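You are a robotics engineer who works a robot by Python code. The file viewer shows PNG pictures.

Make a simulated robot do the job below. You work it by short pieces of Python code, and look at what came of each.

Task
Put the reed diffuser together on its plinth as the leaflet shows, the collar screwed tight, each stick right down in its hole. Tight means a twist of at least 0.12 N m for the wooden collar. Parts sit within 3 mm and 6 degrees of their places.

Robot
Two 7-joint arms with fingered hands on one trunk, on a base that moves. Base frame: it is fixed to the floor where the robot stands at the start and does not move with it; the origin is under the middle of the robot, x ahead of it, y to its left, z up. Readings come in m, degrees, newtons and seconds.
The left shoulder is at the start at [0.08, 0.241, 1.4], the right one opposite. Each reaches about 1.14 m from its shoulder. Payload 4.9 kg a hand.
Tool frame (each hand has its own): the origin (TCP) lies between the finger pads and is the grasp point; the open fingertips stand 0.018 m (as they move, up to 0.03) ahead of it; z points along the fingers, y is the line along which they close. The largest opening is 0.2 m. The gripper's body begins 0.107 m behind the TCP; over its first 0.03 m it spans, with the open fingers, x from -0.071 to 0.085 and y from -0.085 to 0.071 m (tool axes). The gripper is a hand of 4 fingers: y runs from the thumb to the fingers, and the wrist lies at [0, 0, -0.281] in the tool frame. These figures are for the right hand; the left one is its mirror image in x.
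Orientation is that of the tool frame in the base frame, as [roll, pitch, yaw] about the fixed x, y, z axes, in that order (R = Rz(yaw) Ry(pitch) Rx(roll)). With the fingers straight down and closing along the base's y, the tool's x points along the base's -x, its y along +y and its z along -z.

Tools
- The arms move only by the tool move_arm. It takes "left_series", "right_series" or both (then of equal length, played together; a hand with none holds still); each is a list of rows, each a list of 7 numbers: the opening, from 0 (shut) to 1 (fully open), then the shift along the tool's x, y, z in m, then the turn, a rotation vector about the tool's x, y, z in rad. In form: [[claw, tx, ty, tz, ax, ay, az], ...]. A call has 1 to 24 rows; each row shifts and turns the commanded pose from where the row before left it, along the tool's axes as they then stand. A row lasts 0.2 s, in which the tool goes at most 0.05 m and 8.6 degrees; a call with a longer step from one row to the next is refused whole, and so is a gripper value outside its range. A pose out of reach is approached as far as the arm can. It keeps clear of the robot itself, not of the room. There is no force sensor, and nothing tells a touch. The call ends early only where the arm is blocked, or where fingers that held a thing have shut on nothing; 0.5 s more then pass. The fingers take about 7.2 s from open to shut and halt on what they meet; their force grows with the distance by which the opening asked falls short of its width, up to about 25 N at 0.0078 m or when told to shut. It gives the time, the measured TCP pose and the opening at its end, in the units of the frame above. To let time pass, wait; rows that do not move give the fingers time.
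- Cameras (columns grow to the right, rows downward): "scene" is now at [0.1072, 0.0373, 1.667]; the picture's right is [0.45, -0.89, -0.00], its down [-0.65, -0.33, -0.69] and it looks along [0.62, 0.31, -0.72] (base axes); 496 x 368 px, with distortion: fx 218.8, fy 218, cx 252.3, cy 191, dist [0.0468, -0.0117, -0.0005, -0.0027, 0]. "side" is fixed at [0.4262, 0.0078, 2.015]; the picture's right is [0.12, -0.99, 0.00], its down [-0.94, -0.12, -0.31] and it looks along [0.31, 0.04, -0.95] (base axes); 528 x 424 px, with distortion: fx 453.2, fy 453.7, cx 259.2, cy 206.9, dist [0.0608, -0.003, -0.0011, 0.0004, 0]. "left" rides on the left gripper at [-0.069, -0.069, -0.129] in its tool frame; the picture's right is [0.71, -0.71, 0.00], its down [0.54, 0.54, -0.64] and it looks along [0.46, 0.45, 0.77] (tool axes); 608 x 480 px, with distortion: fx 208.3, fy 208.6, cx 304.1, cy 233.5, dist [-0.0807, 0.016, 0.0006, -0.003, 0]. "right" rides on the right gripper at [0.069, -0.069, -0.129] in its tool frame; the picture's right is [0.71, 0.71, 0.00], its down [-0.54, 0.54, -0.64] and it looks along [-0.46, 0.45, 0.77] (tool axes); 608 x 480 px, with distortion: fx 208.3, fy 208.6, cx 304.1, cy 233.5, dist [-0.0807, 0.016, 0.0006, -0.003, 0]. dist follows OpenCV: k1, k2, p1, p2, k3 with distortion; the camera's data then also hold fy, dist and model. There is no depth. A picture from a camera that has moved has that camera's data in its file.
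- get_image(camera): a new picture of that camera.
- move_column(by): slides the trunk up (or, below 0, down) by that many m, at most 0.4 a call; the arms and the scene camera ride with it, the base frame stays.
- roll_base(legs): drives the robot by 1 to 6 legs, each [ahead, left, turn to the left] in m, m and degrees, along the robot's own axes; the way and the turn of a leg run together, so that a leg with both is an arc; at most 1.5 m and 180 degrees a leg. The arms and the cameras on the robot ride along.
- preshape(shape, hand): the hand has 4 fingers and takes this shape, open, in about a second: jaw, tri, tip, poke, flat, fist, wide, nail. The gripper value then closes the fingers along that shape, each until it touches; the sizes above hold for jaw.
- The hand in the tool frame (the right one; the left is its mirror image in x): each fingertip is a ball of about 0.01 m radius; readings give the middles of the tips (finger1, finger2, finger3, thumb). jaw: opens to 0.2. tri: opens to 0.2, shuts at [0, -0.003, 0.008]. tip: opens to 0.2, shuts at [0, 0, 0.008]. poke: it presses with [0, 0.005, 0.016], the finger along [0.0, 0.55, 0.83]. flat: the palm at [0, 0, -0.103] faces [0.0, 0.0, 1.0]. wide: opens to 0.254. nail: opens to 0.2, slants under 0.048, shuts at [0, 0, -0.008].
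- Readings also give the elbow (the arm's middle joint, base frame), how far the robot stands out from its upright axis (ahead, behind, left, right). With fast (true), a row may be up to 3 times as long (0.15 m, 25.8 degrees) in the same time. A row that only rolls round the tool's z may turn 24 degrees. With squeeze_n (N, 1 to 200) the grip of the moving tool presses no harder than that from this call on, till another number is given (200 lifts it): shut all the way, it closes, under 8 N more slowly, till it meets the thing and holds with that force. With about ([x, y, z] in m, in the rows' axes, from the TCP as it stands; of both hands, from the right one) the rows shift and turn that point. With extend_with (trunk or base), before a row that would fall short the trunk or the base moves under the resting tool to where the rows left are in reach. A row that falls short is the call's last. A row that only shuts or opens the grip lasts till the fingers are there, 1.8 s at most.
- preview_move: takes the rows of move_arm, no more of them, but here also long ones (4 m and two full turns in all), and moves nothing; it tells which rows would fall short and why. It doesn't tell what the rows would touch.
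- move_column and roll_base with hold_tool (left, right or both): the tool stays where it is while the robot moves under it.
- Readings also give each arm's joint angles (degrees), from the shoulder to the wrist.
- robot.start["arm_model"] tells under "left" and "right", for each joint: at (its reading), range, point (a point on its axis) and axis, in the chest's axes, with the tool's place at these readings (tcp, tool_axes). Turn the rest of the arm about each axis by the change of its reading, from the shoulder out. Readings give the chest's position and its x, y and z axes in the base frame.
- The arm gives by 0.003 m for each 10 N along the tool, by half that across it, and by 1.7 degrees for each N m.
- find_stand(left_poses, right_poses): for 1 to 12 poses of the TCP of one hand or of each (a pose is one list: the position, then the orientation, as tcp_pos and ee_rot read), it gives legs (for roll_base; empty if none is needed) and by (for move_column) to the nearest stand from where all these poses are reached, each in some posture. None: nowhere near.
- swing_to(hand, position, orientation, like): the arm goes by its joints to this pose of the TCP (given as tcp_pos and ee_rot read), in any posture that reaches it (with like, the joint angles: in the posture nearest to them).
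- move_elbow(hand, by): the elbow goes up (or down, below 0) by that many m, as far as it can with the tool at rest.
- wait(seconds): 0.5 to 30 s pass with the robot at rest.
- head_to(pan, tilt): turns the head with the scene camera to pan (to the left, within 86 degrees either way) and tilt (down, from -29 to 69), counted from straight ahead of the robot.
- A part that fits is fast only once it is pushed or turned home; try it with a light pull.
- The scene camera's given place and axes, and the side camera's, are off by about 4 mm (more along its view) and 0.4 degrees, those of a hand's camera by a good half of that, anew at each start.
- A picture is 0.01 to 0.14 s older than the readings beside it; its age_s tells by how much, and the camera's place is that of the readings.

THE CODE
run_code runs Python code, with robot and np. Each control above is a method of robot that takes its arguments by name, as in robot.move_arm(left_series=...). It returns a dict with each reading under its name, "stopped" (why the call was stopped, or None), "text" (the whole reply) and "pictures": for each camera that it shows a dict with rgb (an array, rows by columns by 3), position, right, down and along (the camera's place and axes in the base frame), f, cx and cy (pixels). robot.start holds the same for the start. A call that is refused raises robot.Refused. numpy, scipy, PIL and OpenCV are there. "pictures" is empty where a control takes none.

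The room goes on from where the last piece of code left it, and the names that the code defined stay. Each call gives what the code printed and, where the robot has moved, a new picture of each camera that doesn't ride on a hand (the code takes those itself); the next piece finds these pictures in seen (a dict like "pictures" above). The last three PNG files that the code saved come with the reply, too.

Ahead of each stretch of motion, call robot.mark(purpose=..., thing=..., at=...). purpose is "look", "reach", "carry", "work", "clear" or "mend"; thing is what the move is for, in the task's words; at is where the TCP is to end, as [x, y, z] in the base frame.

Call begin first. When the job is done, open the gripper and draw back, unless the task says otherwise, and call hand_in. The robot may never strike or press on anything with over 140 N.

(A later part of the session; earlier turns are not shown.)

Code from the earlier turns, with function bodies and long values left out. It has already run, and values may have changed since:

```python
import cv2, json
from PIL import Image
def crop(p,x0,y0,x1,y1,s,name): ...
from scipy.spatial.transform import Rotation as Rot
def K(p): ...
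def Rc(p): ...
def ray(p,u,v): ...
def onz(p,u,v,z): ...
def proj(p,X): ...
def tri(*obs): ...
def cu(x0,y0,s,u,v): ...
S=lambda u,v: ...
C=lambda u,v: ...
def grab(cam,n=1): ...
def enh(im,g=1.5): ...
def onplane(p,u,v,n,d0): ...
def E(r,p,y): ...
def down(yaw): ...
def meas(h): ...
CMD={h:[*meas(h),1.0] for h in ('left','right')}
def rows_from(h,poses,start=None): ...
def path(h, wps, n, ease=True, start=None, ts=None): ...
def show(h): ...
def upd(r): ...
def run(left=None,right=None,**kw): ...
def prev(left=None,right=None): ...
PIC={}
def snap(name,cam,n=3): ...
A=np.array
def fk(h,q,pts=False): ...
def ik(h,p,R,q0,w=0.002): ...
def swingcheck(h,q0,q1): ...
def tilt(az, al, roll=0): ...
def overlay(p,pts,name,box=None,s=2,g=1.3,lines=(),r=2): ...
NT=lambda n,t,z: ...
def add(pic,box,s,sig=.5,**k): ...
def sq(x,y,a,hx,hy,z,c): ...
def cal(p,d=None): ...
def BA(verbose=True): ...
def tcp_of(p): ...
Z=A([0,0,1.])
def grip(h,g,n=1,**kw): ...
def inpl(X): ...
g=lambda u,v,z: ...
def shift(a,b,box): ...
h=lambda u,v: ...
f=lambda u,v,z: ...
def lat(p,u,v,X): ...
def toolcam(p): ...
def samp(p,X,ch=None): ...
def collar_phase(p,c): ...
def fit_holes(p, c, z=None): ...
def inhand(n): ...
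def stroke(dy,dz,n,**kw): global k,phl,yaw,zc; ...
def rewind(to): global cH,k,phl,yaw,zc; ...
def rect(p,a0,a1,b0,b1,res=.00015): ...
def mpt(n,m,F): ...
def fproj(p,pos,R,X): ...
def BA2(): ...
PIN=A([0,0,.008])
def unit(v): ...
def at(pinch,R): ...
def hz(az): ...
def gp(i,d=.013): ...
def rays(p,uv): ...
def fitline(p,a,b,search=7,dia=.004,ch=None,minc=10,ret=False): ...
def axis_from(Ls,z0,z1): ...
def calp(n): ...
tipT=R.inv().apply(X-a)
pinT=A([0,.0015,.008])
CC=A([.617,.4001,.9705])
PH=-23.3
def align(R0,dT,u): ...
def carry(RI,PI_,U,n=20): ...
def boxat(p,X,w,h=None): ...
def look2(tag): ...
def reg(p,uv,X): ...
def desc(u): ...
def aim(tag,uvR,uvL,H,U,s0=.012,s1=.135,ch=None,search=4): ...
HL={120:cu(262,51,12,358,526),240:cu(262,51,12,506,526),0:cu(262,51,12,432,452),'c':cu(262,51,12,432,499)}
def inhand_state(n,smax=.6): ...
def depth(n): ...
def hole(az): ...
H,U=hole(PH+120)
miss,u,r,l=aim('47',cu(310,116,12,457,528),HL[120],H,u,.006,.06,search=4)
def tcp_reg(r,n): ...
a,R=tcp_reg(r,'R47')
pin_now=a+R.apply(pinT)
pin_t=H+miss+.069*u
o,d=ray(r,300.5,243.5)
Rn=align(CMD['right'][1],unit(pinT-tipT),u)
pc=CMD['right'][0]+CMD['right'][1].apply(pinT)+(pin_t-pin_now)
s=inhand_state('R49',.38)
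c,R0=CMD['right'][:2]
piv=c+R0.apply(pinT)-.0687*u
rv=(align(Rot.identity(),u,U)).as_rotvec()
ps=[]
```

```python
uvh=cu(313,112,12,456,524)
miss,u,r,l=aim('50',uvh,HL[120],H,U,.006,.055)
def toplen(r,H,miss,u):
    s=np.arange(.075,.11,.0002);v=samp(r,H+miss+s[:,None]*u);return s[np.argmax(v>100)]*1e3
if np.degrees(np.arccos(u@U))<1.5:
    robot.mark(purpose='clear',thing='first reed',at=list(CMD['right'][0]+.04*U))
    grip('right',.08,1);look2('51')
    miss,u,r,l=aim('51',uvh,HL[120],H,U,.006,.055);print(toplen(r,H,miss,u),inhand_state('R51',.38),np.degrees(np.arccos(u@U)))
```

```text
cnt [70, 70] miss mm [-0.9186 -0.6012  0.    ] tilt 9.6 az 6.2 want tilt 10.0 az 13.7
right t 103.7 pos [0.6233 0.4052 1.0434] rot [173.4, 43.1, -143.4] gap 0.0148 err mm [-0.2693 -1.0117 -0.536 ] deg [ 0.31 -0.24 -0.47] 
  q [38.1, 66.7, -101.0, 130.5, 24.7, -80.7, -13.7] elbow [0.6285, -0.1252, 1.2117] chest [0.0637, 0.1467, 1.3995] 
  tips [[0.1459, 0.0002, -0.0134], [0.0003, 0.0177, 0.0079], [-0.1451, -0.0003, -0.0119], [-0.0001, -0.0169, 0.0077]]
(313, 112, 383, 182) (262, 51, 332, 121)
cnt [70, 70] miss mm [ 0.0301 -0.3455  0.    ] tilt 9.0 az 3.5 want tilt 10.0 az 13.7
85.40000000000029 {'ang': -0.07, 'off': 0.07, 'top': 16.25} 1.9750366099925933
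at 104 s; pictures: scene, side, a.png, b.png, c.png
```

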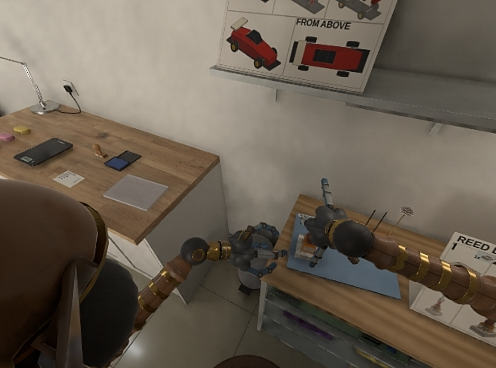

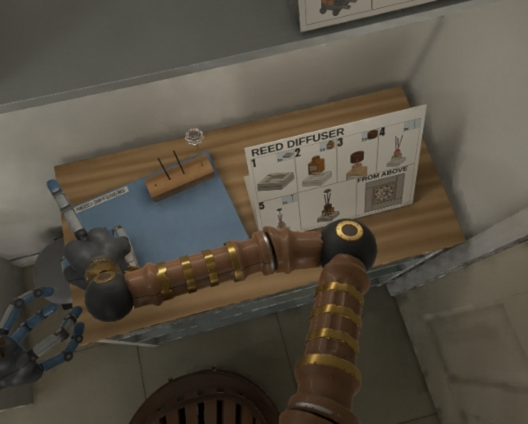

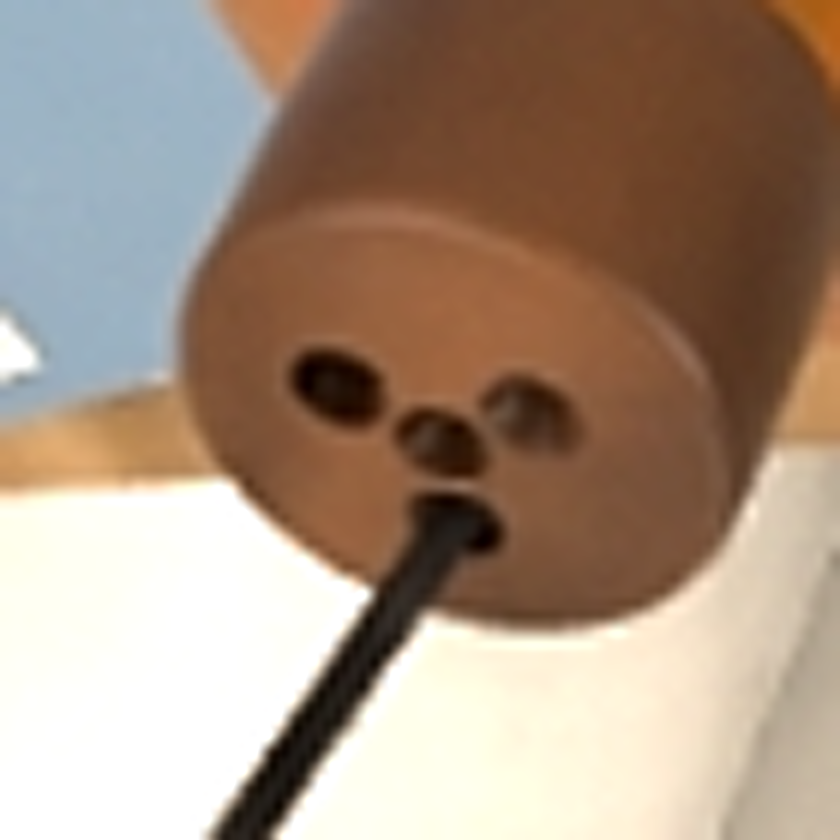

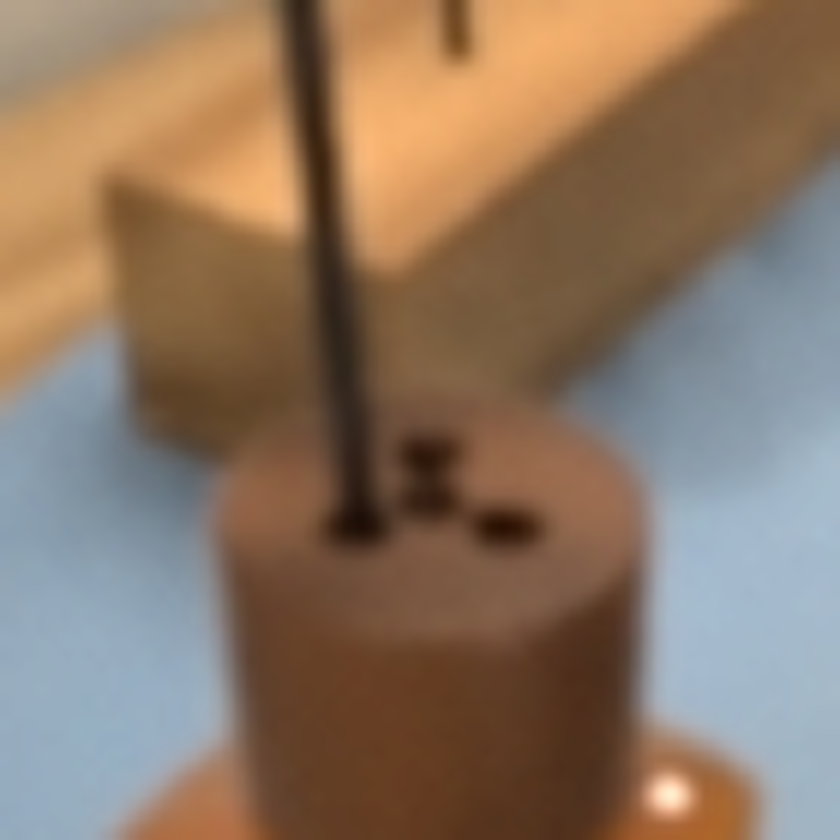

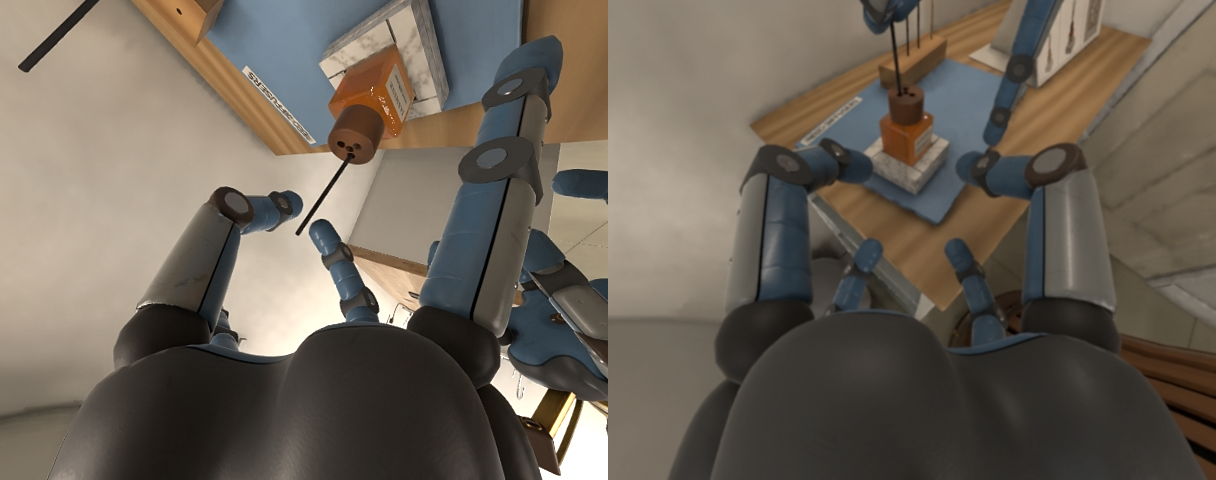

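```python
def ends(miss,u,U):
    a=(miss-.085*(u-U))*1e3;b=(miss+.085*(u-U))*1e3;print('  angle %.2f'%np.degrees(np.arccos(min(1,u@U))),'foot',a[:2].round(1),'top',b[:2].round(1))
robot.mark(purpose='mend',thing='first reed',at=list(CMD['right'][0]))
grip('right',0,1,squeeze_n=8);snap('R52','right',2);snap('L52','left',4)
miss,u,r,l=aim('52',uvh,HL[120],H,U,.006,.055);s=inhand_state('R52',.38);print(s);assert abs(s['off'])<2.5
def trim(miss,u,U,lifts,m0=A([-.0002,-.0002,0]),arm=.069):
    c,R0=CMD['right'][:2];piv=c+R0.apply(pinT)-arm*u;rv=(align(Rot.identity(),u,U)).as_rotvec();ps=[]
    for f_,lift in lifts:
        Q=Rot.from_rotvec(rv*f_);ps.append((piv-(miss-m0)*f_+Q.apply(c-piv+lift*u),Q*R0,0))
    return ps
run(right=trim(miss,u,U,[(.1,.002),(.6,.003),(1,.002),(1,.0003)]));look2('53')
uv2=A(uvh)+shift('R51','R53',(333,137,366,152))[1];print(uv2-uvh)
miss,u,r,l=aim('53',uv2,HL[120],H,U,.006,.055);ends(miss,u,U);print(toplen(r,H,miss,u),inhand_state('R53',.38))
```

```text
right t 104.8 pos [0.6233 0.4052 1.0434] rot [173.4, 43.1, -143.4] gap 0.0004 err mm [-0.2693 -1.0117 -0.536 ] deg [ 0.31 -0.24 -0.47] 
  q [38.1, 66.7, -101.0, 130.5, 24.7, -80.7, -13.7] elbow [0.6285, -0.1252, 1.2117] chest [0.0638, 0.1467, 1.3995] 
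  tips [[0.1411, -0.0005, -0.0079], [-0.0007, 0.0061, 0.0056], [-0.1381, 0.0006, -0.0063], [0.0005, -0.0058, 0.0071]]
cnt [70, 38] miss mm [-0.9667 -0.6689  0.    ] tilt 5.5 az -48.8 want tilt 10.0 az 13.7
{'ang': 3.3, 'off': -4.81, 'top': 15.25}
Traceback (most recent call last):
  File "code53", line 6, in <module>
    miss,u,r,l=aim('52',uvh,HL[120],H,U,.006,.055);s=inhand_state('R52',.38);print(s);assert abs(s['off'])<2.5
                                                                                             ^^^^^^^^^^^^^^^^^
AssertionError
at 105 s; pictures: scene, side
```

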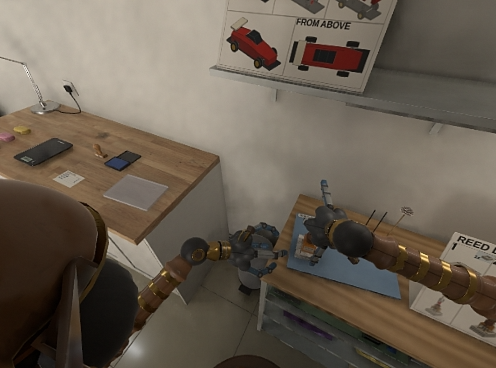

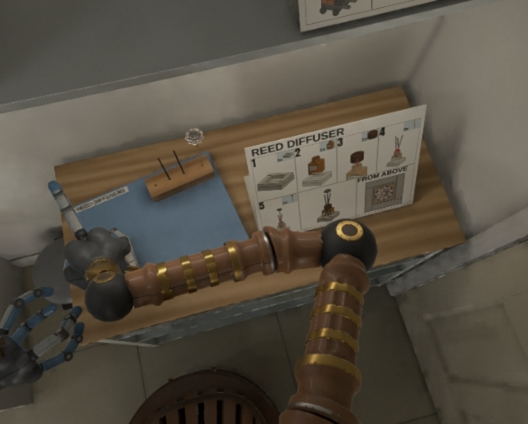

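```python
def in_tool(tag,uv,u0,H=None,hl=120,s0=.006,s1=.055):
    H=globals()['H'] if H is None else H
    miss,u,r,l=aim(tag,uv,HL[hl],H,u0,s0,s1);a,R=tcp_reg(r,'R'+tag)
    p0=R.inv().apply(H+miss-a);d=R.inv().apply(u);q=p0+d*((PIN-p0)@d);fw=unit(np.cross([0,1,0],d));fw*=np.sign(fw[2])
    print('   ',tag,'forward mm %.2f'%((q-PIN)@fw*1e3),'y %.2f'%(q[1]*1e3),'dir',d,PIC['R'+tag]['st']['right_fingertips'][1::2]);return miss,u,r,l
uo=unit(A([.065,-.084,1]))
for t,uv,u0 in[('43',cu(361,43,12,431,528),U),('44',cu(347,64,12,447,533),U),('45',cu(314,113,12,442,513),U),('46',cu(310,117,12,455,521),uo),('48',cu(313,115,12,452,497),uo),('50',uvh,U),('51',uvh,U),('52',uvh,uo)]:
    in_tool(t,uv,u0,s1=.11 if t in('43','44') else .055)
ims=[cv2.resize(enh(PIC[n]['rgb'][185:255,270:340],1.4),None,fx=7,fy=7,interpolation=cv2.INTER_CUBIC) for n in('R43','R49','R50','R51','R52','R48')]
Image.fromarray(np.vstack([np.hstack(ims[:3]),np.hstack(ims[3:])])).save('a.png')
ims=[cv2.resize(enh(PIC[n]['rgb'][0:60,250:320],1.8),None,fx=7,fy=7,interpolation=cv2.INTER_CUBIC) for n in('L45','L46','L50','L51','L52','L48')]
Image.fromarray(np.vstack([np.hstack(ims[:3]),np.hstack(ims[3:])])).save('b.png')
```

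```text
cnt [70, 46] miss mm [-0.4833  0.0568  0.    ] tilt 9.5 az 8.1 want tilt 10.0 az 13.7
    43 forward mm -1.66 y 1.50 dir [-0.7801  0.0016 -0.6256] [[0.0004, 0.0101, 0.0081], [-0.0006, -0.0075, 0.0081]]
cnt [70, 46] miss mm [ 0.0952 -0.467   0.    ] tilt 9.7 az 7.1 want tilt 10.0 az 13.7
    44 forward mm -0.72 y 1.96 dir [-0.7811 -0.003  -0.6244] [[0.0004, 0.0101, 0.0081], [-0.0006, -0.0075, 0.0081]]
cnt [70, 70] miss mm [-0.422  -0.7308  0.    ] tilt 9.4 az 8.6 want tilt 10.0 az 13.7
    45 forward mm -0.58 y 1.94 dir [-0.7803  0.0039 -0.6254] [[0.0004, 0.0101, 0.0081], [-0.0006, -0.0075, 0.0081]]
cnt [70, 67] miss mm [-0.9361 -0.6687  0.    ] tilt 6.2 az -53.2 want tilt 6.1 az -52.3
    46 forward mm -10.09 y 1.45 dir [-0.6793 -0.0149 -0.7338] [[0.0004, 0.0085, 0.0072], [0.0004, -0.0068, 0.0082]]
cnt [70, 68] miss mm [-0.7386 -0.6547  0.    ] tilt 6.3 az -53.7 want tilt 6.1 az -52.3
    48 forward mm -0.32 y 1.81 dir [-0.7864 -0.0036 -0.6177] [[0.0, 0.0172, 0.008], [0.0005, -0.0174, 0.0083]]
cnt [70, 70] miss mm [-0.9186 -0.6012  0.    ] tilt 9.6 az 6.2 want tilt 10.0 az 13.7
    50 forward mm -1.42 y 1.09 dir [-0.7786 -0.0132 -0.6274] [[-0.0001, 0.0101, 0.0075], [-0.0001, -0.0084, 0.0074]]
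cnt [70, 70] miss mm [ 0.0301 -0.3455  0.    ] tilt 9.0 az 3.5 want tilt 10.0 az 13.7
    51 forward mm -1.50 y 0.70 dir [-0.7699 -0.0126 -0.6381] [[0.0003, 0.0177, 0.0079], [-0.0001, -0.0169, 0.0077]]
cnt [70, 70] miss mm [-0.8942 -0.4727  0.    ] tilt 5.8 az -54.3 want tilt 6.1 az -52.3
    52 forward mm -11.43 y 0.88 dir [-0.6782 -0.0175 -0.7347] [[-0.0007, 0.0061, 0.0056], [0.0005, -0.0058, 0.0071]]
at 105 s; pictures: a.png, b.png
```

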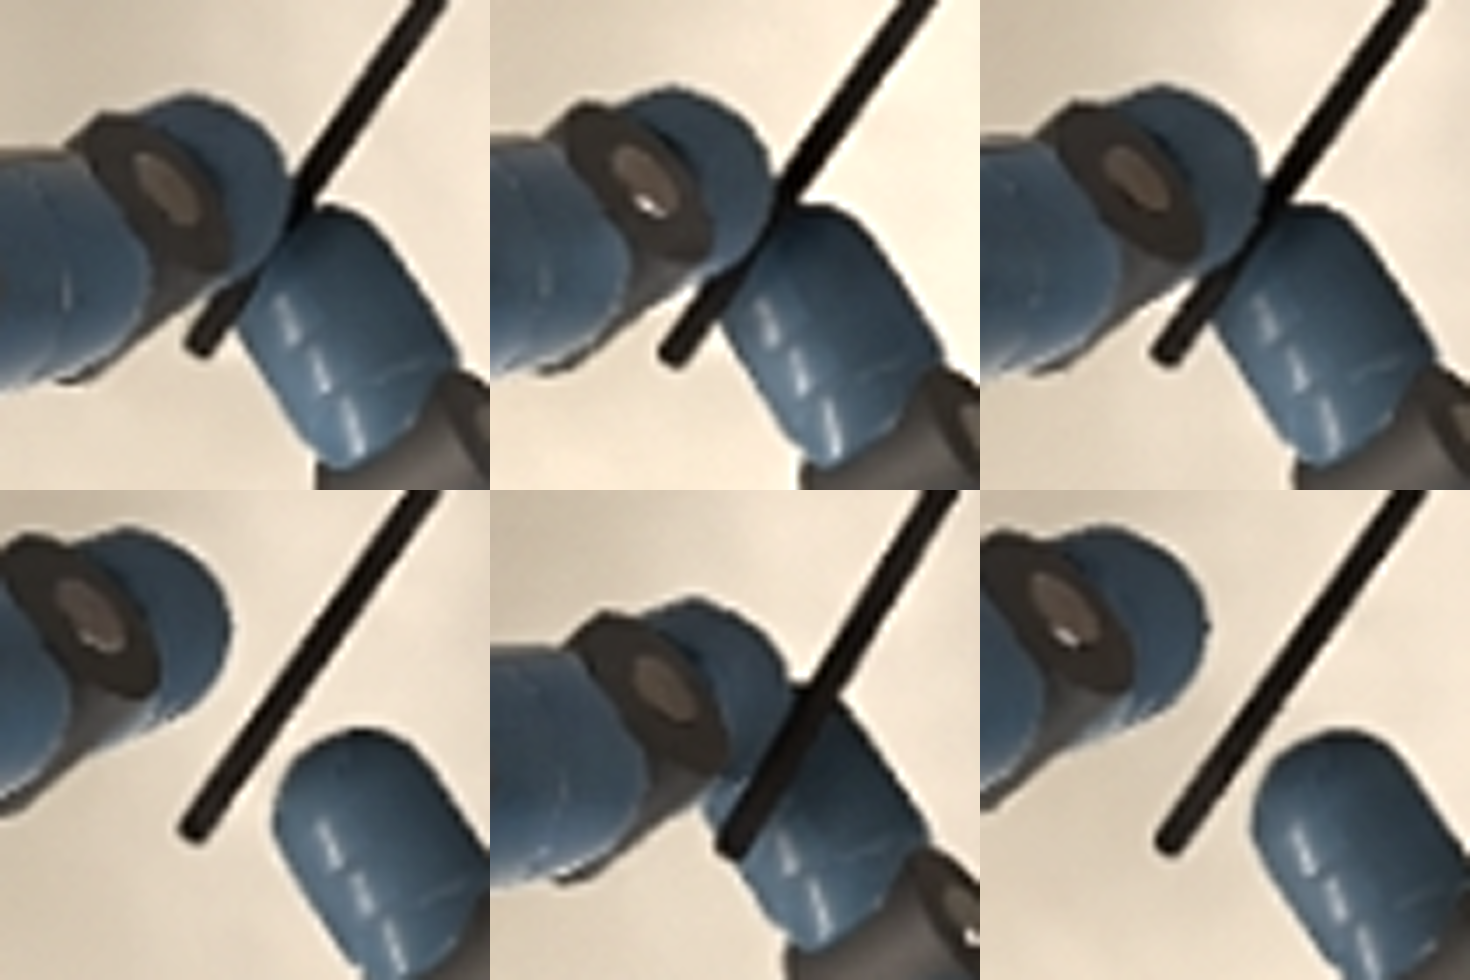

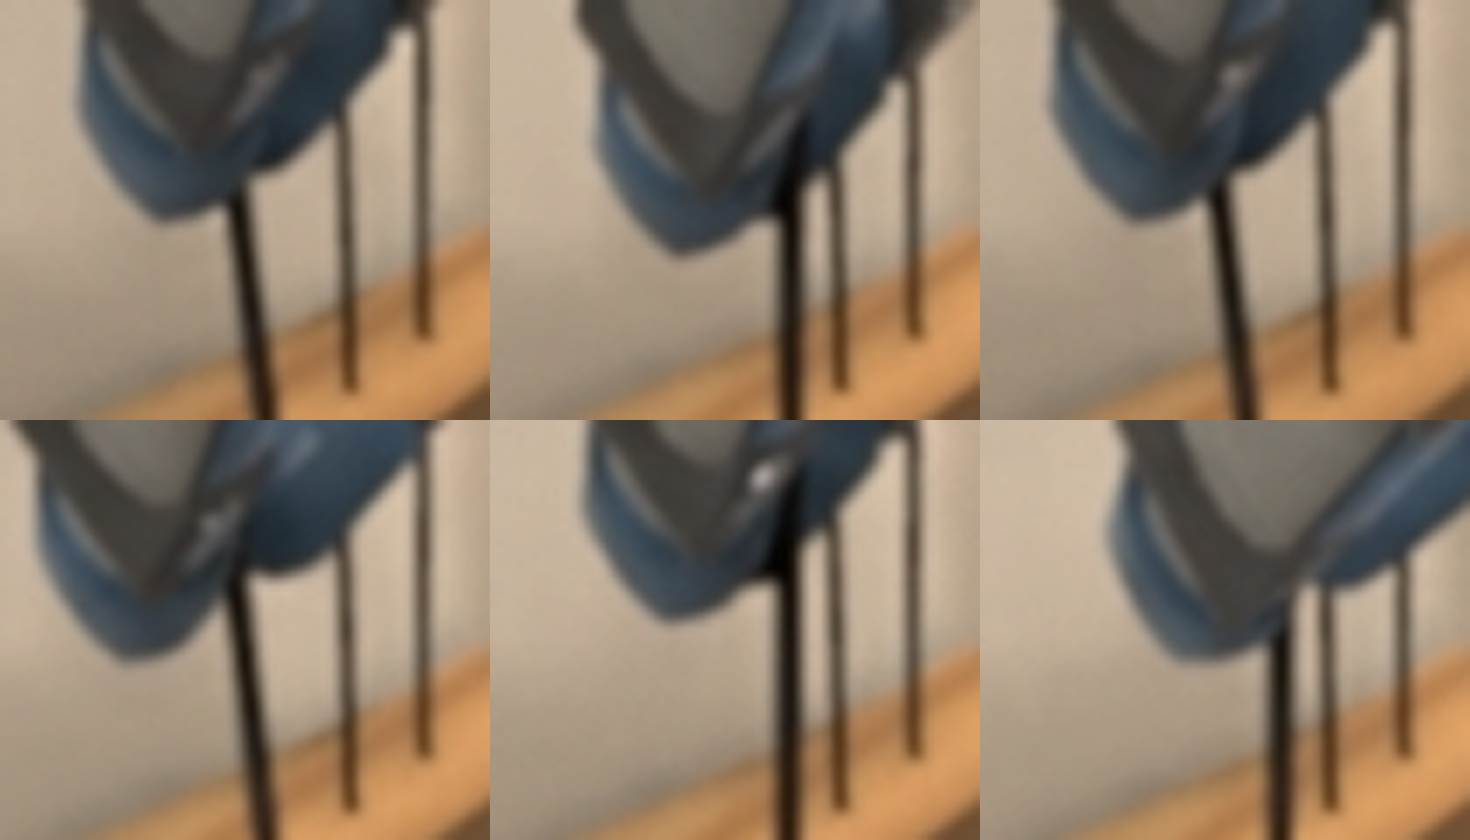

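```python
dT=unit(pinT-tipT);fwT=unit(np.cross([0,1,0],dT));fwT*=np.sign(fwT[2]);print(dT,fwT)
pinG=PIN+A([0,.001,0])+.001*fwT
miss,u,r,l=aim('52',uvh,HL[120],H,uo,.006,.055)
a,R=tcp_reg(r,'R52');dlt=H+miss+.069*u-(a+R.apply(pinG))
c,R0=CMD['right'][:2];Rn=align(R0,dT,u);pc=c+R0.apply(pinG)+dlt
run(right=[(c,R0,.08)]+path('right',[(pc-Rn.apply(pinG),Rn,.08)],5,start=(c,R0,.08)));look2('54')
uv2=A(cu(313,115,12,452,497))+shift('R48','R54',(333,137,366,152))[1]
miss,u,r,l=in_tool('54',uv2,uo)
```

```text
[-0.7852  0.0006 -0.6193] [-0.6193  0.      0.7852]
cnt [70, 70] miss mm [-0.8942 -0.4727  0.    ] tilt 5.8 az -54.3 want tilt 6.1 az -52.3
right t 107.2 pos [0.6155 0.3984 1.0456] rot [170.1, 52.1, -146.4] gap 0.0153 err mm [1.8244 1.1139 1.9546] deg [ 0.31  0.02 -0.07] 
  q [42.3, 63.2, -107.8, 134.5, 9.0, -78.7, -10.3] elbow [0.6083, -0.1499, 1.1864] chest [0.0636, 0.1465, 1.3995] 
  tips [[0.1467, -0.0008, -0.0124], [-0.0003, 0.0173, 0.0081], [-0.1463, -0.0005, -0.0144], [-0.0004, -0.0178, 0.008]]
(311, 111, 381, 181) (262, 51, 332, 121)
cnt [70, 68] miss mm [-0.903  -0.5396  0.    ] tilt 5.8 az -53.3 want tilt 6.1 az -52.3
    54 forward mm -0.05 y -0.02 dir [-0.7886  0.0052 -0.6148] [[-0.0003, 0.0173, 0.0081], [-0.0004, -0.0178, 0.008]]
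at 107 s; pictures: scene, side, a.png, b.png, c.png
```

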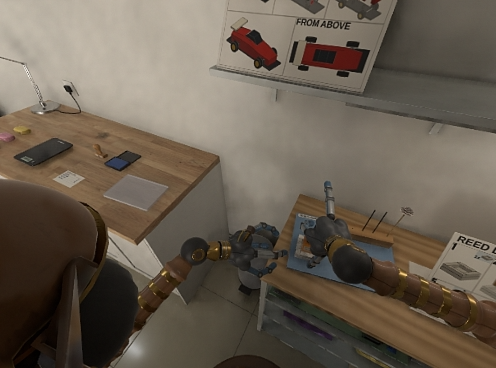

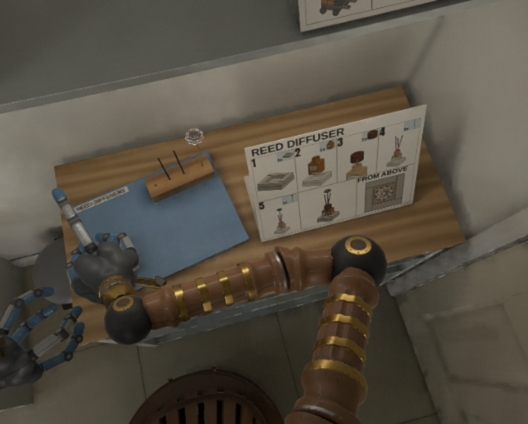

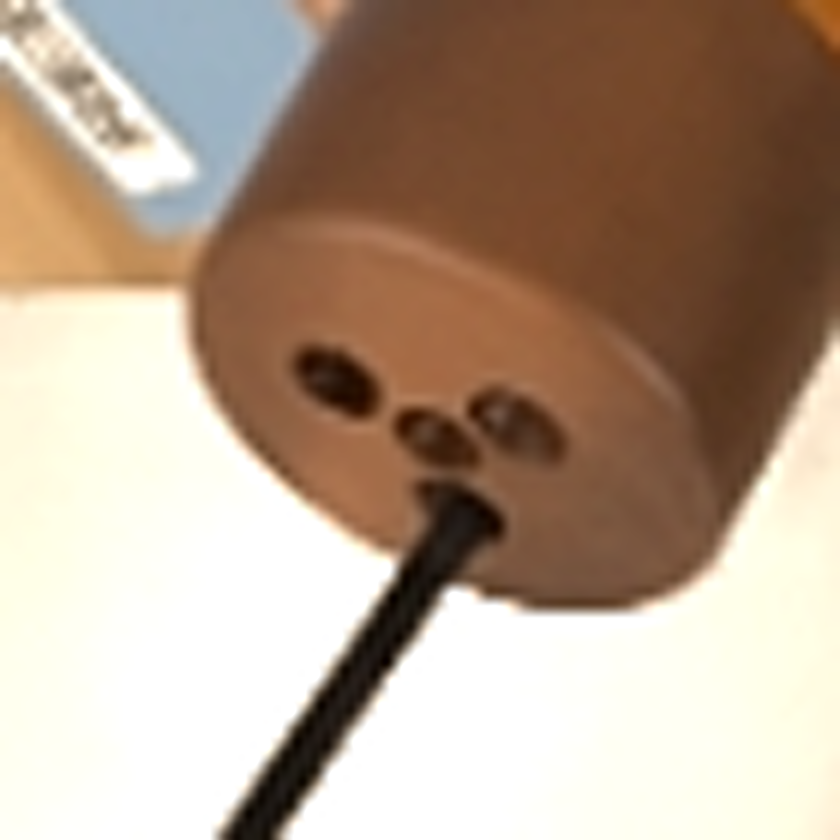

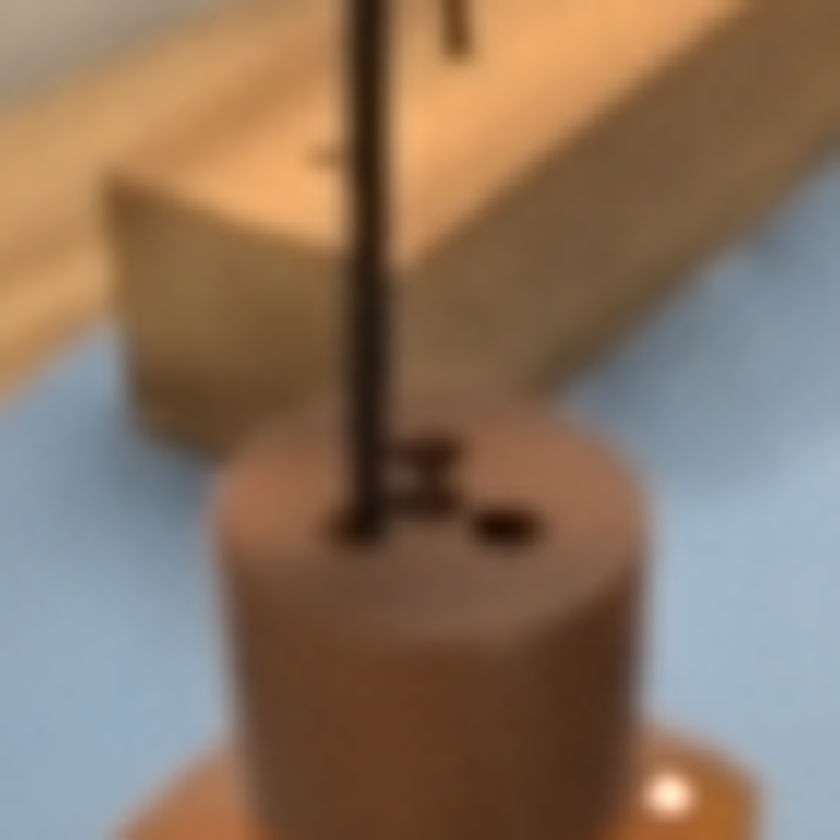

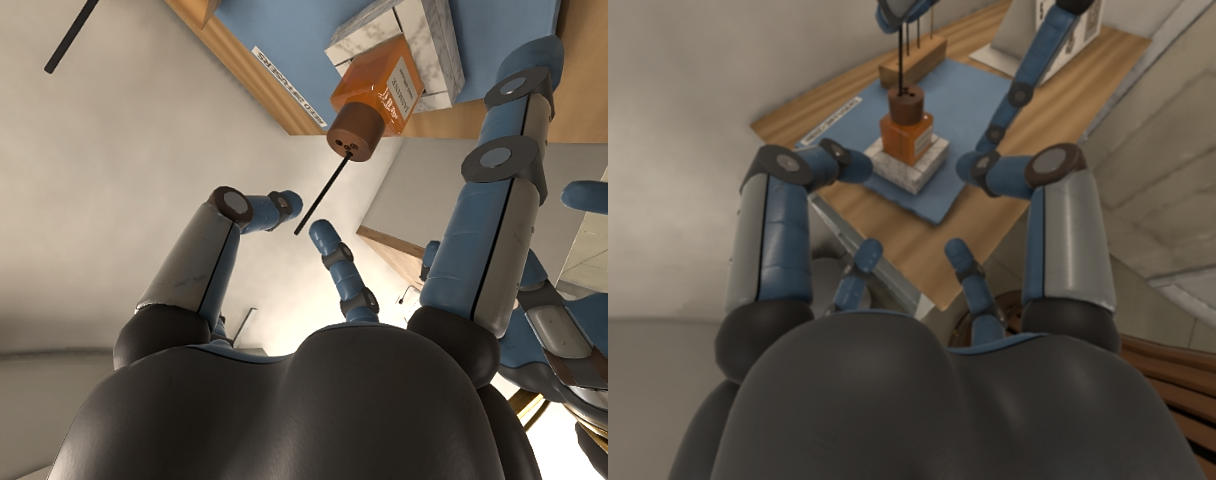

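```python
def trim(miss,u,U,lifts,m0=A([-.0002,-.0003,0]),arm=.069):
    c,R0=CMD['right'][:2];piv=c+R0.apply(pinT)-arm*u;rv=(align(Rot.identity(),u,U)).as_rotvec();ps=[]
    for f_,lift in lifts:
        Q=Rot.from_rotvec(rv*f_);ps.append((piv-(miss-m0)*f_+Q.apply(c-piv+lift*u),Q*R0,0))
    return ps
grip('right',0,1,squeeze_n=5);snap('R55','right',2);snap('L55','left',4)
miss,u,r,l=in_tool('55',uv2,uo);s=inhand_state('R55',.38);print(s,toplen(r,H,miss,u));assert abs(s['off'])<2.5
run(right=trim(miss,u,U,[(0,.002),(.05,.005),(.25,.006),(.5,.006),(.75,.006),(.95,.005),(1,.0025)],arm=.071));look2('56')
uv3=A(uvh)+shift('R51','R56',(333,135,366,151))[1];print(uv3-uvh)
miss,u,r,l=in_tool('56',uv3,U);ends(miss,u,U);print(toplen(r,H,miss,u),inhand_state('R56',.38))
```

```text
right t 108.3 pos [0.6158 0.3983 1.0453] rot [170.2, 52.1, -146.3] gap 0.0 err mm [2.1244 1.0139 1.6546] deg [ 0.26 -0.01 -0.05] 
  q [42.3, 63.3, -107.8, 134.4, 9.1, -78.7, -10.3] elbow [0.6083, -0.1499, 1.1864] chest [0.0637, 0.1466, 1.3995] 
  tips [[0.141, 0.0, -0.0094], [-0.0002, 0.0099, 0.0078], [-0.1413, 0.0001, -0.0087], [0.0003, -0.0091, 0.0081]]
cnt [70, 69] miss mm [-1.3142 -0.2659  0.    ] tilt 5.6 az -59.1 want tilt 6.1 az -52.3
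    55 forward mm -0.98 y 0.66 dir [-0.7822  0.0087 -0.623 ] [[-0.0002, 0.0099, 0.0078], [0.0003, -0.0091, 0.0081]]
{'ang': 0.59, 'off': 0.31, 'top': 17.25} 86.60000000000034
right t 110.0 pos [0.6239 0.407  1.0471] rot [173.1, 42.2, -143.4] gap 0.0 err mm [-0.42    0.1515  0.692 ] deg [ 0.05  0.12 -0.24] 
  q [37.7, 67.1, -100.2, 130.1, 26.5, -80.5, -13.9] elbow [0.6313, -0.124, 1.2195] chest [0.0638, 0.1466, 1.3998] 
  tips [[0.1209, 0.0008, 0.0041], [-0.0002, 0.0099, 0.0078], [-0.1223, 0.0001, 0.0034], [0.0003, -0.0091, 0.0081]]
(314, 107, 384, 177) (262, 51, 332, 121)
Traceback (most recent call last):
  File "code56", line 10, in <module>
    uv3=A(uvh)+shift('R51','R56',(333,135,366,151))[1];print(uv3-uvh)
               ~~~~~^^^^^^^^^^^^^^^^^^^^^^^^^^^^^^^
  File "code21", line 10, in shift
    W=np.float32([[1,0,x0],[0,1,y0]]);cc,W=cv2.findTransformECC(ga[y0:y1,x0:x1],gb,W,cv2.MOTION_TRANSLATION,(3,100,1e-6),None,1);return round(cc,3),W[:,2]-[x0,y0]
                                           ~~~~~~~~~~~~~~~~~~~~^^^^^^^^^^^^^^^^^^^^^^^^^^^^^^^^^^^^^^^^^^^^^^^^^^^^^^^^^^^^^^^^^
cv2.error: OpenCV(4.12.0) /io/opencv/modules/video/src/ecc.cpp:589: error: (-7:Iterations do not converge) The algorithm stopped before its convergence. The correlation is going to be minimized. Images may be uncorrelated or non-overlapped in function 'findTransformECC'
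at 110 s; pictures: scene, side, a.png, b.png, c.png
```

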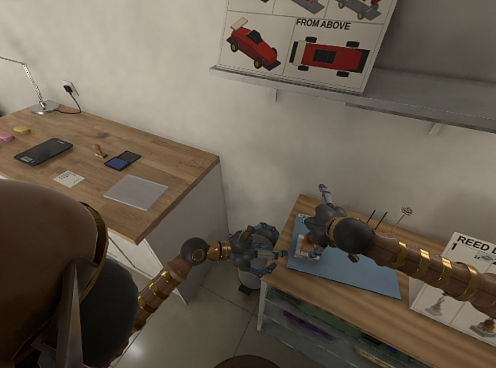

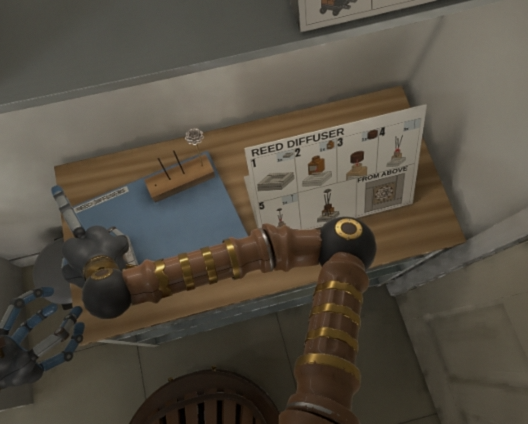

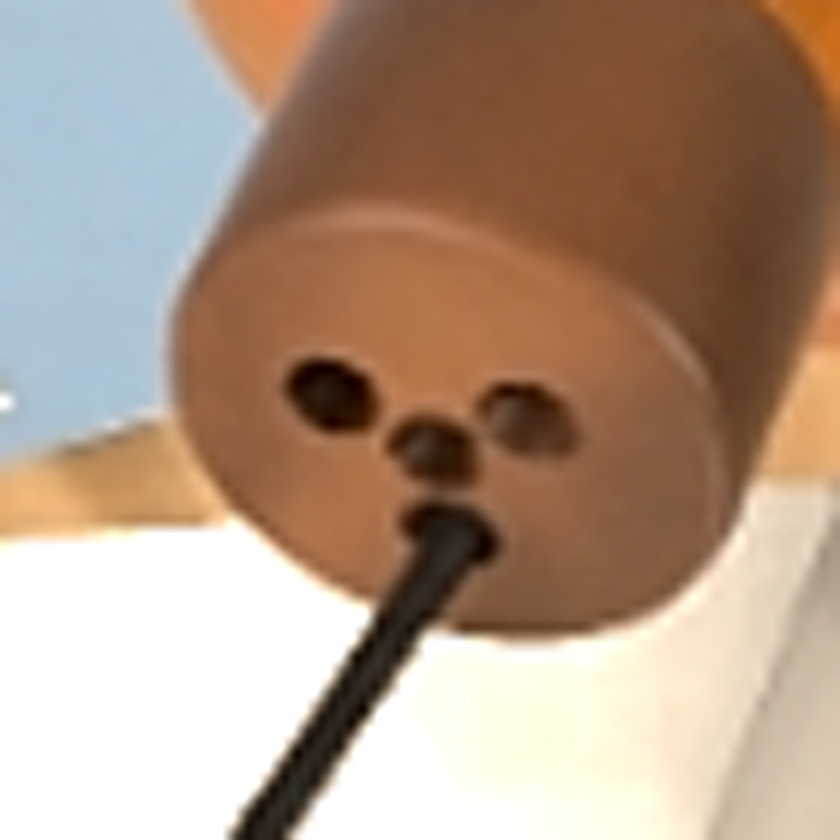

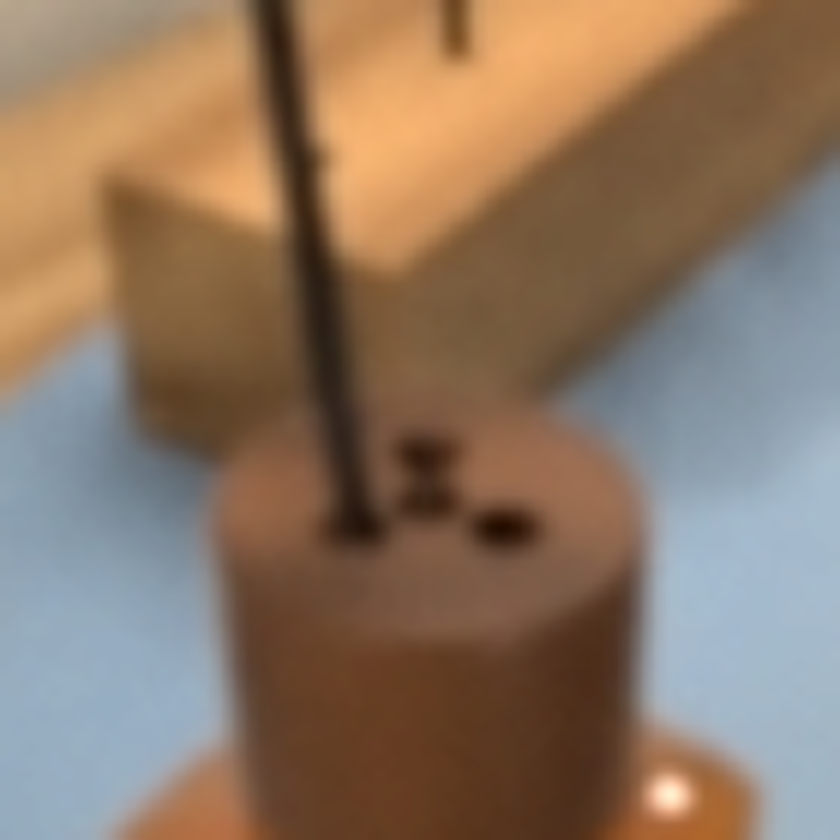

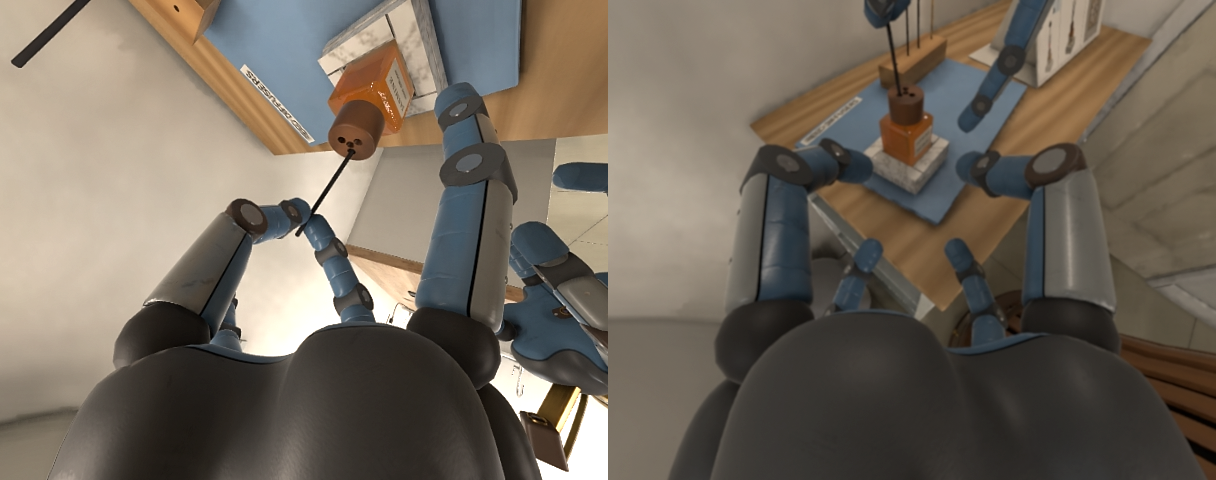

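```python
HL0=dict(HL)
def updHL(tag):
    s=shift('L42','L'+tag,(276,100,322,128));print('left drift',s)
    for k_ in HL0: HL[k_]=tuple(A(HL0[k_])+s[1])
updHL('56')
uv3=cu(314,107,12,449,535)
miss,u,r,l=in_tool('56',uv3,U);ends(miss,u,U);print(toplen(r,H,miss,u),inhand_state('R56',.38))
```

```text
left drift (0.995, array([-0.2464,  0.1344]))
cnt [70, 70] miss mm [-0.6689  0.0531  0.    ] tilt 10.4 az 17.2 want tilt 10.0 az 13.7
    56 forward mm -0.09 y 1.50 dir [-0.7864  0.0161 -0.6175] [[-0.0002, 0.0099, 0.0078], [0.0003, -0.0091, 0.0081]]
  angle 0.71 foot [-0.9 -1. ] top [-0.4  1.1]
89.0000000000004 {'ang': 0.76, 'off': -0.04, 'top': 17.25}
at 110 s; pictures: none, as the robot has not moved
```

```python
def track(a,b,uv,X):
    # where the pixel uv (of point X in picture a) lies in picture b: template match around the collar's top
    pa,pb=cal(PIC[a]),cal(PIC[b]);c=proj(reg(PIC[a],uv,X),CC)[0];x0,y0=int(c[0])-17,int(c[1])-11
    ga=PIC[a]['rgb'][...,0].astype(np.float32);gb=PIC[b]['rgb'][...,0].astype(np.float32);T=ga[y0:y0+17,x0:x0+34]
    g=(proj(pb,CC)-proj(pa,CC))[0];sx,sy=int(x0+g[0])-6,int(y0+g[1])-6
    m=cv2.matchTemplate(gb[sy:sy+17+13,sx:sx+34+13],T,cv2.TM_CCOEFF_NORMED);_,_,_,loc=cv2.minMaxLoc(m)
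    W=np.float32([[1,0,sx+loc[0]],[0,1,sy+loc[1]]]);cc,W=cv2.findTransformECC(T,gb,W,cv2.MOTION_TRANSLATION,(3,100,1e-6),None,1)
    return proj(reg(PIC[b],c+W[:,2]-[x0,y0],CC),X)[0]
run(right=path('right',[(CMD['right'][0]-.003*U+A([.0003,-.0002,0]),None,0)],2))
robot.mark(purpose='clear',thing='first reed',at=list(CMD['right'][0]+.04*U))
grip('right',.08,1);look2('57');updHL('57')
uv4=track('R56','R57',uv3,H)
miss,u,r,l=in_tool('57',uv4,U);ends(miss,u,U);print(toplen(r,H,miss,u),inhand_state('R57',.38))
```

```text
right t 110.9 pos [0.6248 0.4067 1.0434] rot [173.1, 42.3, -143.4] gap 0.0 err mm [ 0.6861  0.1749 -0.0536] deg [ 0.11  0.04 -0.24] 
  q [38.0, 66.9, -100.6, 130.0, 26.0, -80.2, -14.0] elbow [0.6247, -0.1237, 1.2187] chest [0.0638, 0.1468, 1.3998] 
  tips [[0.1209, 0.0008, 0.0041], [-0.0002, 0.0099, 0.0078], [-0.1223, 0.0001, 0.0034], [0.0003, -0.0091, 0.0081]]
right t 112.4 pos [0.6247 0.4066 1.0434] rot [173.1, 42.3, -143.4] gap 0.0137 err mm [ 0.5861  0.0749 -0.0536] deg [ 0.11  0.04 -0.24] 
  q [38.0, 66.9, -100.7, 130.0, 26.0, -80.2, -14.0] elbow [0.6251, -0.1249, 1.2174] chest [0.0638, 0.1467, 1.3998] 
  tips [[0.1444, 0.0003, -0.0117], [-0.0001, 0.017, 0.0085], [-0.146, -0.0002, -0.0133], [0.0002, -0.0178, 0.0083]]
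(313, 113, 383, 183) (262, 51, 332, 121)
left drift (0.996, array([-0.1686,  0.1573]))
cnt [70, 70] miss mm [ 0.4442 -0.2469  0.    ] tilt 11.2 az 14.2 want tilt 10.0 az 13.7
    57 forward mm 0.68 y 1.03 dir [-0.7923  0.0003 -0.6101] [[-0.0001, 0.017, 0.0085], [0.0002, -0.0178, 0.0083]]
  angle 1.20 foot [-1.2 -0.8] top [2.1 0.3]
84.80000000000028 {'ang': -0.3, 'off': 0.72, 'top': 16.75}
at 112 s; pictures: scene, side, a.png, b.png, c.png
```

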